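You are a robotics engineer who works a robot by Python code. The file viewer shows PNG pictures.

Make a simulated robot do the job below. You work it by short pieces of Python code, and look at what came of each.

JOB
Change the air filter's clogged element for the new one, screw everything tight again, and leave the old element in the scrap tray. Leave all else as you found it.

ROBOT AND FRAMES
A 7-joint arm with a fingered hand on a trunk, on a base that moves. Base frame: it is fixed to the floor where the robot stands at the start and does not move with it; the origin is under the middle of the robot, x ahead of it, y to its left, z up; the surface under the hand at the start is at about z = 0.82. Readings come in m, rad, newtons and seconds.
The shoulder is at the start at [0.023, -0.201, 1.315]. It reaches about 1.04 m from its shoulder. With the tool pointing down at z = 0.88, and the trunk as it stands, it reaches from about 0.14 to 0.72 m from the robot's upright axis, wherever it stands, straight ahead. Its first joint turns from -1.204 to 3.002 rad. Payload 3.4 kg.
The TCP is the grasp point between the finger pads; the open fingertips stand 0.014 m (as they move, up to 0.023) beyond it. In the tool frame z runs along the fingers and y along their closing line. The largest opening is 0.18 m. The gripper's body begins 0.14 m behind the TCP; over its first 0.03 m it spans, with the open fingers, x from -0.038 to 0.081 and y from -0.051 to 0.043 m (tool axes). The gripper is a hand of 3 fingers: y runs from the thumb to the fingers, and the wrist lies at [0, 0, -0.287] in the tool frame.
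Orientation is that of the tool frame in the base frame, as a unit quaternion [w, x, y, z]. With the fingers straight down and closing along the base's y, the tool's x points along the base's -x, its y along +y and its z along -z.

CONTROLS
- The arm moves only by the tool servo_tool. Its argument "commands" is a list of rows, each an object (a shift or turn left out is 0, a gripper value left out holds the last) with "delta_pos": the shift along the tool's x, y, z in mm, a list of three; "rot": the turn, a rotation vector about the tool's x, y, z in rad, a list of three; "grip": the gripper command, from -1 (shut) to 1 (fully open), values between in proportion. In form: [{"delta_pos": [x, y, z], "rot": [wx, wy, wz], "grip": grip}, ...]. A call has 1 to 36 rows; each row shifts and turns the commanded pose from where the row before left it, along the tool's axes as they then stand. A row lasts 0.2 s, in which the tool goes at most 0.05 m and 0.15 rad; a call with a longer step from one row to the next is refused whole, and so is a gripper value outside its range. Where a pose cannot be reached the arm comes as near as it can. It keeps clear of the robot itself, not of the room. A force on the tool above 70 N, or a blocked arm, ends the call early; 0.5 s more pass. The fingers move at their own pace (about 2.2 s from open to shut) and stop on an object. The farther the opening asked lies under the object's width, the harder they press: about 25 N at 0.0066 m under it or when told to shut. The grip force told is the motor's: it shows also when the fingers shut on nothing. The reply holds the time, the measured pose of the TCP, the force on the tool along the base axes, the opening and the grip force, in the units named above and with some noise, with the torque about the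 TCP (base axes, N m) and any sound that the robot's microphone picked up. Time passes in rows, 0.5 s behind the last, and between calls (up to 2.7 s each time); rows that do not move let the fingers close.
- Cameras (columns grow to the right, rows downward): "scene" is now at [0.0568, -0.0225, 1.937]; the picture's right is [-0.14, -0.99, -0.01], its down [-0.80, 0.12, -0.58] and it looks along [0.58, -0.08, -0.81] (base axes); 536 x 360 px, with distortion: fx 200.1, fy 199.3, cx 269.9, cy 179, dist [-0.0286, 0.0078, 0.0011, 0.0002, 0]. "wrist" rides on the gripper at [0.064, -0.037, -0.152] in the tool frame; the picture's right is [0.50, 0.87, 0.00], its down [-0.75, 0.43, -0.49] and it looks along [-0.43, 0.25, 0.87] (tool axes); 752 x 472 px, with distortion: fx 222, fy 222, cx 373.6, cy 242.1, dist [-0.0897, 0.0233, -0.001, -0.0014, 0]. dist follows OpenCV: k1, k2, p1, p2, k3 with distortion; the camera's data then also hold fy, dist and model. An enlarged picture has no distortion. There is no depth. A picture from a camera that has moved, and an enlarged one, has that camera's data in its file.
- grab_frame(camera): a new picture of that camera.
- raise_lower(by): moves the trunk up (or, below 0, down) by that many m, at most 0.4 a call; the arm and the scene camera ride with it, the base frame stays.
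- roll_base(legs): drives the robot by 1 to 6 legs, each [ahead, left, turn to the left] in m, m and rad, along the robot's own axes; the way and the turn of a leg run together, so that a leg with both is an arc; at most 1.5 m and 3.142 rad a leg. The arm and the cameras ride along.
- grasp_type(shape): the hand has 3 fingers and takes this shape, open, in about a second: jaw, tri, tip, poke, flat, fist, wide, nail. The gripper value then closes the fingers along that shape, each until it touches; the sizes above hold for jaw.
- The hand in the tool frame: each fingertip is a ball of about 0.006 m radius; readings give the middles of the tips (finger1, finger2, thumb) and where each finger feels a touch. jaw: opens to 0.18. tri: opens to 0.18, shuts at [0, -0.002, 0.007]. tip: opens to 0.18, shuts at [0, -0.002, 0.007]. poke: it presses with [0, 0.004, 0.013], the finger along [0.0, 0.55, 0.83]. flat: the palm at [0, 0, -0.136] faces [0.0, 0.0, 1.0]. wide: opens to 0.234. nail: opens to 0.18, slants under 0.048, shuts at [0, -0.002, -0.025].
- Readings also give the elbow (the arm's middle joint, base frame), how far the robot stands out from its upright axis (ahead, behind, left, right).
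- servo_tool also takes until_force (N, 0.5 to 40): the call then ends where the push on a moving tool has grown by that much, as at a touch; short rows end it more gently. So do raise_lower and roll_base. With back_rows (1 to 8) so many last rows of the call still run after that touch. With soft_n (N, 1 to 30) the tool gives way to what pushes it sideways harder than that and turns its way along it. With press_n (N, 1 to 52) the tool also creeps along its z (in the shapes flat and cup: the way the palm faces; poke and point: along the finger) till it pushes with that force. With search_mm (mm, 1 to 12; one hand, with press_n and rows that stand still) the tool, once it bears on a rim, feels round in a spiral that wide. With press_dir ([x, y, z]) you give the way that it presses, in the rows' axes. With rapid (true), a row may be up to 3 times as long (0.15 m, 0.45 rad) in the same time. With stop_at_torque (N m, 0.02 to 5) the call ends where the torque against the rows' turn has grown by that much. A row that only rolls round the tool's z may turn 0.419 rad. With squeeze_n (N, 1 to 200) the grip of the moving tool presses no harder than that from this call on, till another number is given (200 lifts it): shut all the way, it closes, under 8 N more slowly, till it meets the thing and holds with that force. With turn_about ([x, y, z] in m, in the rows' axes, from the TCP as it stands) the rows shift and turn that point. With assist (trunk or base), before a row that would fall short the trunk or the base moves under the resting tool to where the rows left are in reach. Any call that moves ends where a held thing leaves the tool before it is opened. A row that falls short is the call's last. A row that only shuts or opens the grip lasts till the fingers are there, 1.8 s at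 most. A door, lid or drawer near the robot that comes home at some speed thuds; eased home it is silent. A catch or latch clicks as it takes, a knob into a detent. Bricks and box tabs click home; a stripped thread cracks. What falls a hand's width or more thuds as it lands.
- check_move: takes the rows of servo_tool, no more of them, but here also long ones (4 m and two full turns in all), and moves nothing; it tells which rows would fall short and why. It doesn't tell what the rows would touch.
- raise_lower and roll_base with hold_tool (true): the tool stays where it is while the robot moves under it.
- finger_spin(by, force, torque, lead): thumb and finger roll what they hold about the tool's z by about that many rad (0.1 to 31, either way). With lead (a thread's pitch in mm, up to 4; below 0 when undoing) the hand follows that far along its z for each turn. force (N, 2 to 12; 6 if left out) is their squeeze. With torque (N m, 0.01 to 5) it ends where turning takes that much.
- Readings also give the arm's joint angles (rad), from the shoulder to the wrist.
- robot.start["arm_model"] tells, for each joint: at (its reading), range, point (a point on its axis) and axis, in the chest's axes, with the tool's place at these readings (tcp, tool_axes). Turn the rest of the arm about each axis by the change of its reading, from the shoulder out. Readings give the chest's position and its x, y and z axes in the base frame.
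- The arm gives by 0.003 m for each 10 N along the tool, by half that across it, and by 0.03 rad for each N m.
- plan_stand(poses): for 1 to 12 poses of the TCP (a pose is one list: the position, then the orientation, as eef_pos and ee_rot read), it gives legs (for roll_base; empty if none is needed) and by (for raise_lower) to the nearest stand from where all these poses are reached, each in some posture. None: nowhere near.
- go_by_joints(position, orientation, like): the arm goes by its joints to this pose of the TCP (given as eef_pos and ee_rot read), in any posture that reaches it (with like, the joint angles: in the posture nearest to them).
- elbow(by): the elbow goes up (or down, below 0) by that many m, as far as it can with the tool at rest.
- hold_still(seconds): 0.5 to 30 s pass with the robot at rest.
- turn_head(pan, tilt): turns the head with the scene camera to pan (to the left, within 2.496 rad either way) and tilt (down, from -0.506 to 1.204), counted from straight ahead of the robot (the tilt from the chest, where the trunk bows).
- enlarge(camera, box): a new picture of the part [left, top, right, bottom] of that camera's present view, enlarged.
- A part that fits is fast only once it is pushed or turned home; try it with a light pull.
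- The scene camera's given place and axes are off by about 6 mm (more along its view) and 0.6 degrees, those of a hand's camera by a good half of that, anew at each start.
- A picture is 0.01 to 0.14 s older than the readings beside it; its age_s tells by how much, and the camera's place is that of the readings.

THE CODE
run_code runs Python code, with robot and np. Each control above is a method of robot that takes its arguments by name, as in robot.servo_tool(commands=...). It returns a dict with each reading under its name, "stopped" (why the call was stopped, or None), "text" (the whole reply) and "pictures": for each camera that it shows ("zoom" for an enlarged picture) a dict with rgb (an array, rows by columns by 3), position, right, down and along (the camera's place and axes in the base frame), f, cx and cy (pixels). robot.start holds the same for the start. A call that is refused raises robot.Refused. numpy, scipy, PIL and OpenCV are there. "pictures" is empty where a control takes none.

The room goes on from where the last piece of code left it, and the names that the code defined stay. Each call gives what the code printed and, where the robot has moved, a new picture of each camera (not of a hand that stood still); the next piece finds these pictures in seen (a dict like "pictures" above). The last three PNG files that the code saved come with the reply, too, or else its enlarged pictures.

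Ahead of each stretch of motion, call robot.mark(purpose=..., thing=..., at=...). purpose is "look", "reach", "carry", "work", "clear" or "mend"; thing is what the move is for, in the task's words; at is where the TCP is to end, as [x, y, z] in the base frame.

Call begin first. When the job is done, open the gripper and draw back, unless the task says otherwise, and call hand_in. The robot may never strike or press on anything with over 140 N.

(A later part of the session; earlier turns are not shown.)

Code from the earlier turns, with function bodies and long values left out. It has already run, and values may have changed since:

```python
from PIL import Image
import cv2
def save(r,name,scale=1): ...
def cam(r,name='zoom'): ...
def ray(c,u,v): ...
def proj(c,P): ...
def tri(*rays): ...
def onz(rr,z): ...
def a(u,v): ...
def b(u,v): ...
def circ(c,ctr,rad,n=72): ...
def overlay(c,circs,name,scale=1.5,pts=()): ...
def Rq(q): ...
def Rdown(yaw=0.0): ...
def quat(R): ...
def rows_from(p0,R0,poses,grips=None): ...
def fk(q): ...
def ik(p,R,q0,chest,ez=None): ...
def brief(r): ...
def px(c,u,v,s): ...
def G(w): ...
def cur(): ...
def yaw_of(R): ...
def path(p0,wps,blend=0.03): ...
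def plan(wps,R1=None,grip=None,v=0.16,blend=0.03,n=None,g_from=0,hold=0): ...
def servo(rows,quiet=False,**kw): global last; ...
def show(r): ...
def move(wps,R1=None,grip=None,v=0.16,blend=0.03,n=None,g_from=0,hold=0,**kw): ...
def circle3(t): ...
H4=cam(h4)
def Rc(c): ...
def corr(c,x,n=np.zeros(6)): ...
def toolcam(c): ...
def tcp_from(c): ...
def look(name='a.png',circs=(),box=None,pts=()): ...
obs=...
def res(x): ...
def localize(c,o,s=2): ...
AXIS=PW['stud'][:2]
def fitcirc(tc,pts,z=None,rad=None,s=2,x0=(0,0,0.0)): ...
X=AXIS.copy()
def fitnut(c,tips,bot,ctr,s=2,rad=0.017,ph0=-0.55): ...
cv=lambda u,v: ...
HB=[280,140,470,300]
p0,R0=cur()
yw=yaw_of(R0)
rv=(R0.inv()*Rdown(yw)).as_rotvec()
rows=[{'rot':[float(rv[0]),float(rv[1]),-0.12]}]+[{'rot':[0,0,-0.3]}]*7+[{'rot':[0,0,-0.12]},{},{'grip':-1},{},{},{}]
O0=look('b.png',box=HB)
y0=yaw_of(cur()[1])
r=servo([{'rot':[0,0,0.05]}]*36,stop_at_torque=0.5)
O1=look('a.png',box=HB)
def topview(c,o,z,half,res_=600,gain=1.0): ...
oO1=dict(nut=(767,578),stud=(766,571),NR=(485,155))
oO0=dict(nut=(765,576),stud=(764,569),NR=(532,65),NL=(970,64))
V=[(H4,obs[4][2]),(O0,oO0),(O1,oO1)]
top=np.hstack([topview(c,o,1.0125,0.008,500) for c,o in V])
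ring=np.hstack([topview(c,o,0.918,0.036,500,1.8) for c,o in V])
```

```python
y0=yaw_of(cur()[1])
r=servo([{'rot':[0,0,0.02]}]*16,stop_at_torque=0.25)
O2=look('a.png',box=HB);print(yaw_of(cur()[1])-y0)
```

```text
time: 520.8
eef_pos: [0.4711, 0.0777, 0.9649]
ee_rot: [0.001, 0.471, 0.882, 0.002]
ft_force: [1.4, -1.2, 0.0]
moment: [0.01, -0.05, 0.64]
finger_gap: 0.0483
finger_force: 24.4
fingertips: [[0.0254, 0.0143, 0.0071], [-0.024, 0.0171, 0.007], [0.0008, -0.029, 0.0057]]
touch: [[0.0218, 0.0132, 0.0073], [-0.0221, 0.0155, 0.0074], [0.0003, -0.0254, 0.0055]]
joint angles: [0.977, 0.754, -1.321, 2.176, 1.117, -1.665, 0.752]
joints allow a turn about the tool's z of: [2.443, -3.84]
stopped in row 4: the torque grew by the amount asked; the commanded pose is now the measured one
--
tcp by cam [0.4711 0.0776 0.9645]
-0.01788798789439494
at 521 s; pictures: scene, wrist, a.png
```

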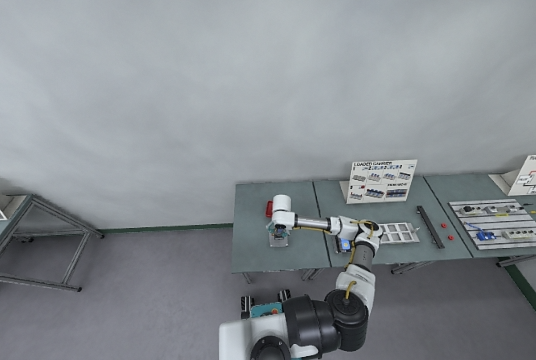

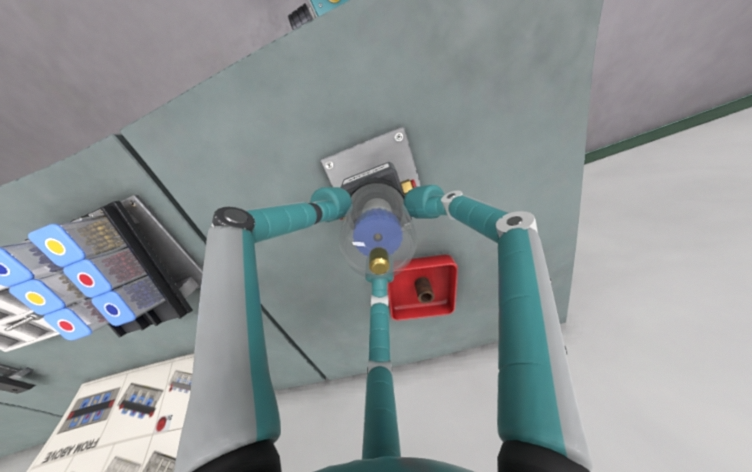

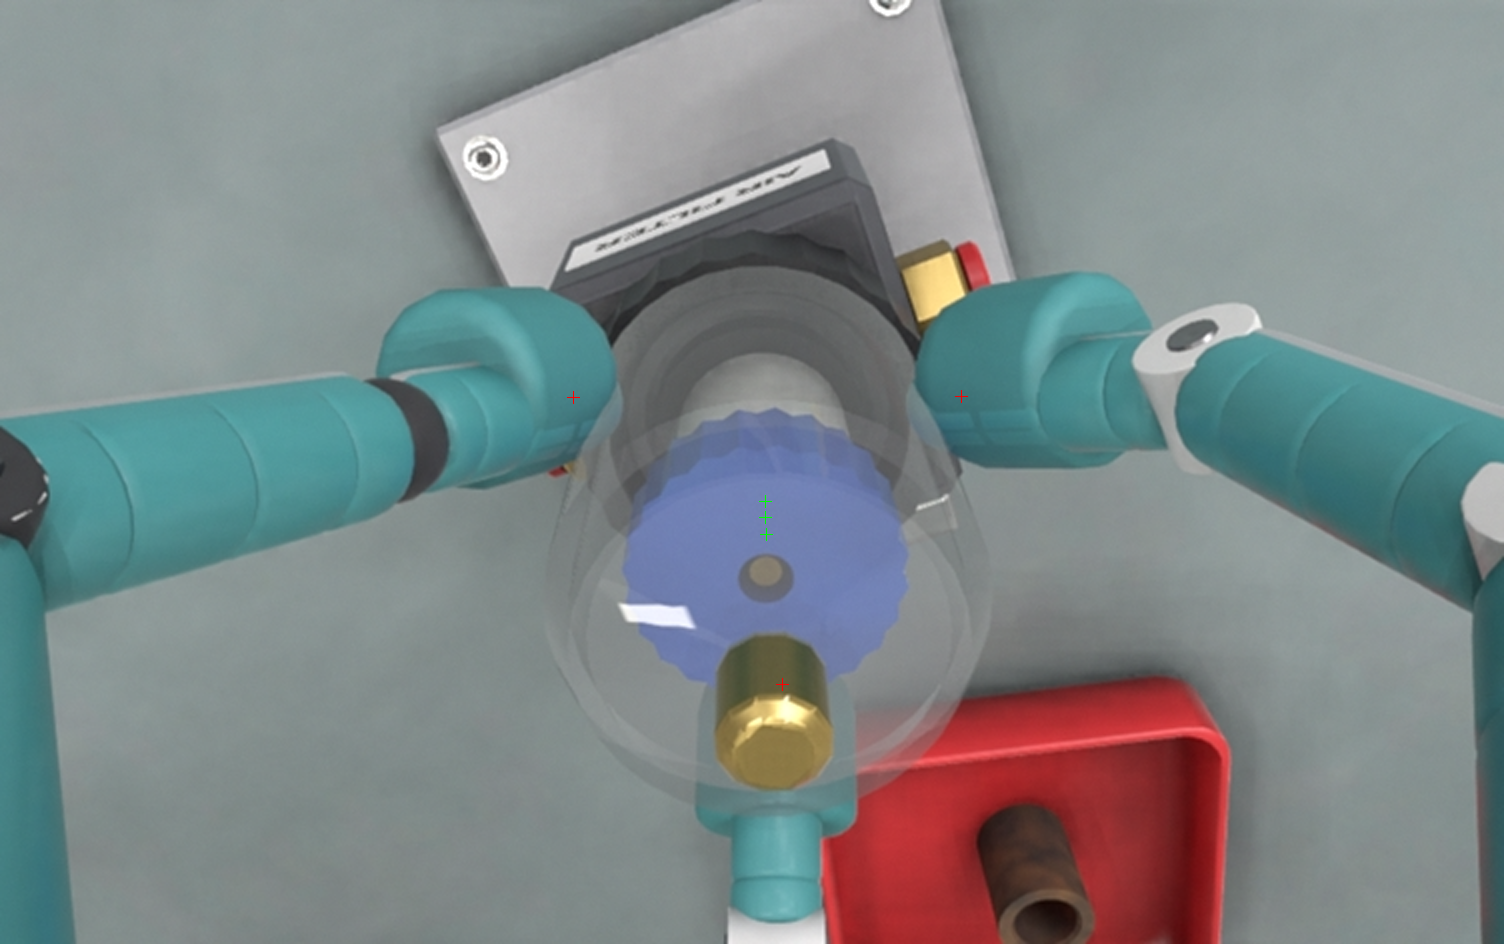

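```python
robot.mark(purpose='clear',thing='air filter',at=[0.45,-0.09,1.085])
r=servo([{'grip':G(0.08)}],quiet=True)
p0,R0=cur()
r=move([[p0[0],p0[1],1.075],[0.45,-0.09,1.085]],Rdown(-0.4),grip=1,g_from=0.2,v=0.15,blend=0.03)
f1=robot.enlarge(camera='scene', box=[250,190,330,260]);save(f1,'a.png',2)
cw=cam(robot.grab_frame(camera='wrist'),'wrist');u,v=proj(cw,[*X,0.94]);print(u,v)
f2=robot.enlarge(camera='wrist', box=[int(u-75),int(v-60),int(u+75),int(v+60)]);save(f2,'b.png',2)
```

```text
time: 525.6
eef_pos: [0.4487, -0.0922, 1.0867]
ee_rot: [0.0, 0.2, 0.98, 0.001]
ft_force: [0.8, 0.2, -0.4]
moment: [0.01, 0.01, -0.02]
finger_gap: 0.1794
finger_force: 0.0
fingertips: [[0.0828, 0.0479, 0.0066], [-0.0833, 0.0477, 0.0074], [0.0003, -0.095, 0.0071]]
joint angles: [1.161, 1.211, -1.175, 2.328, 1.471, -1.676, -0.084]
joints allow a turn about the tool's z of: [2.967, -2.793]
--
485.74528982686246 210.75789878675036
at 526 s; pictures: scene, wrist, a.png, b.png
```

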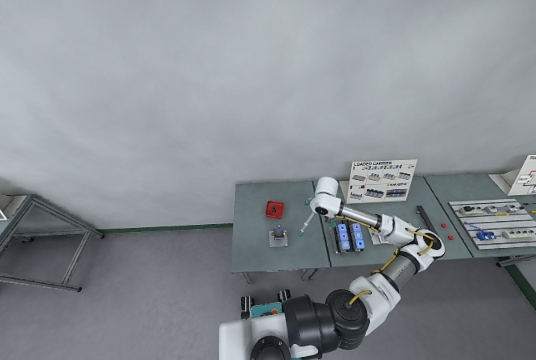

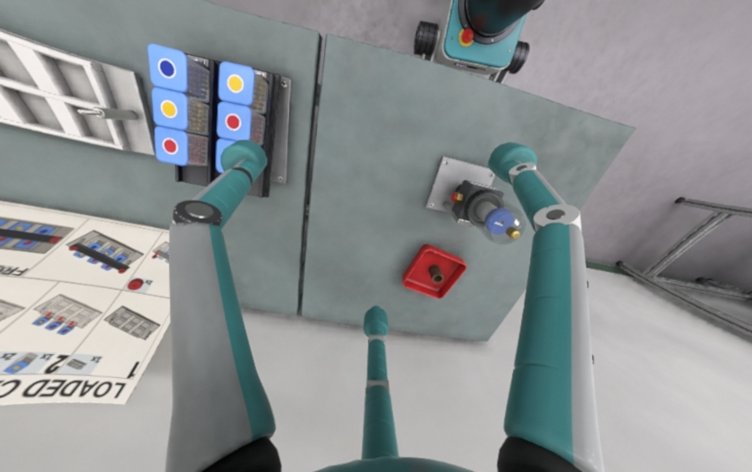

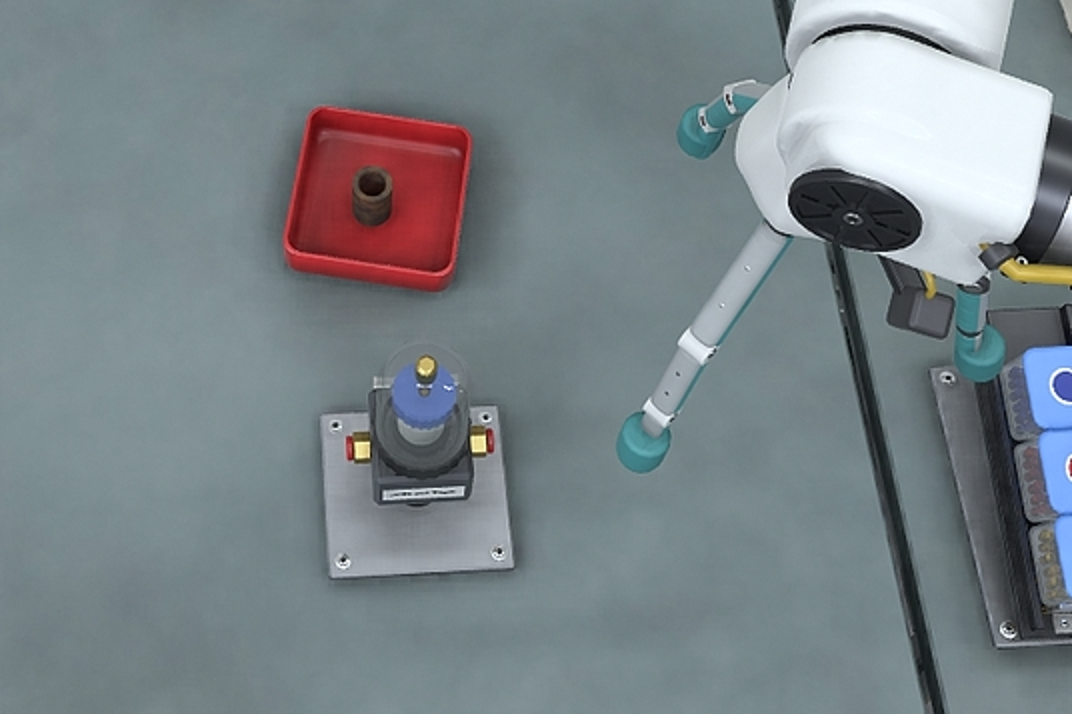

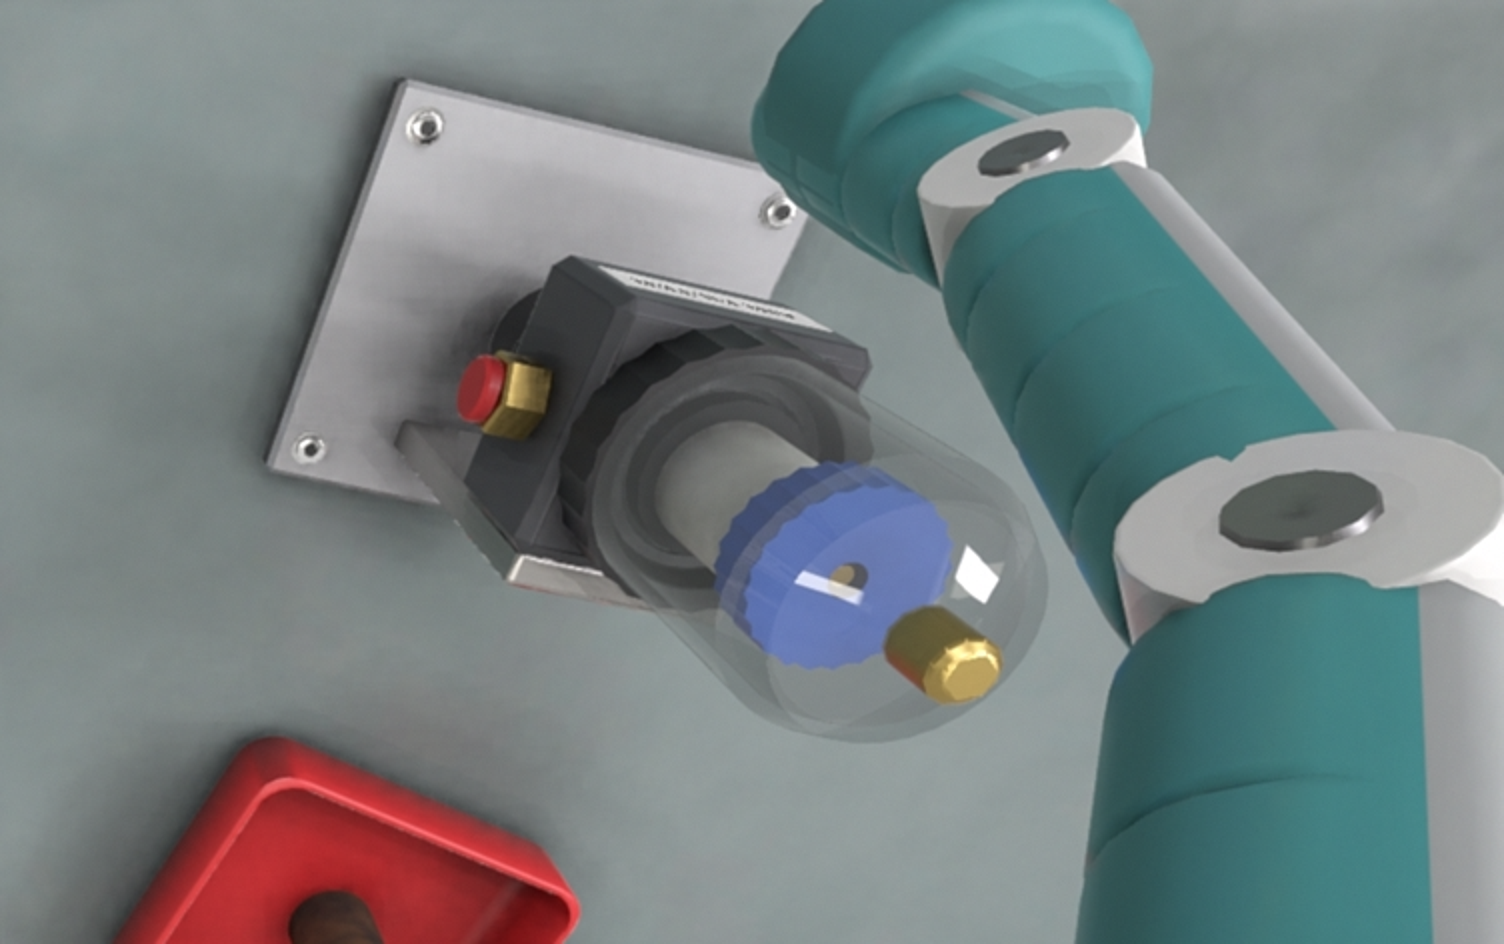

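Request:
hand_in()

```text
Handed in.
```

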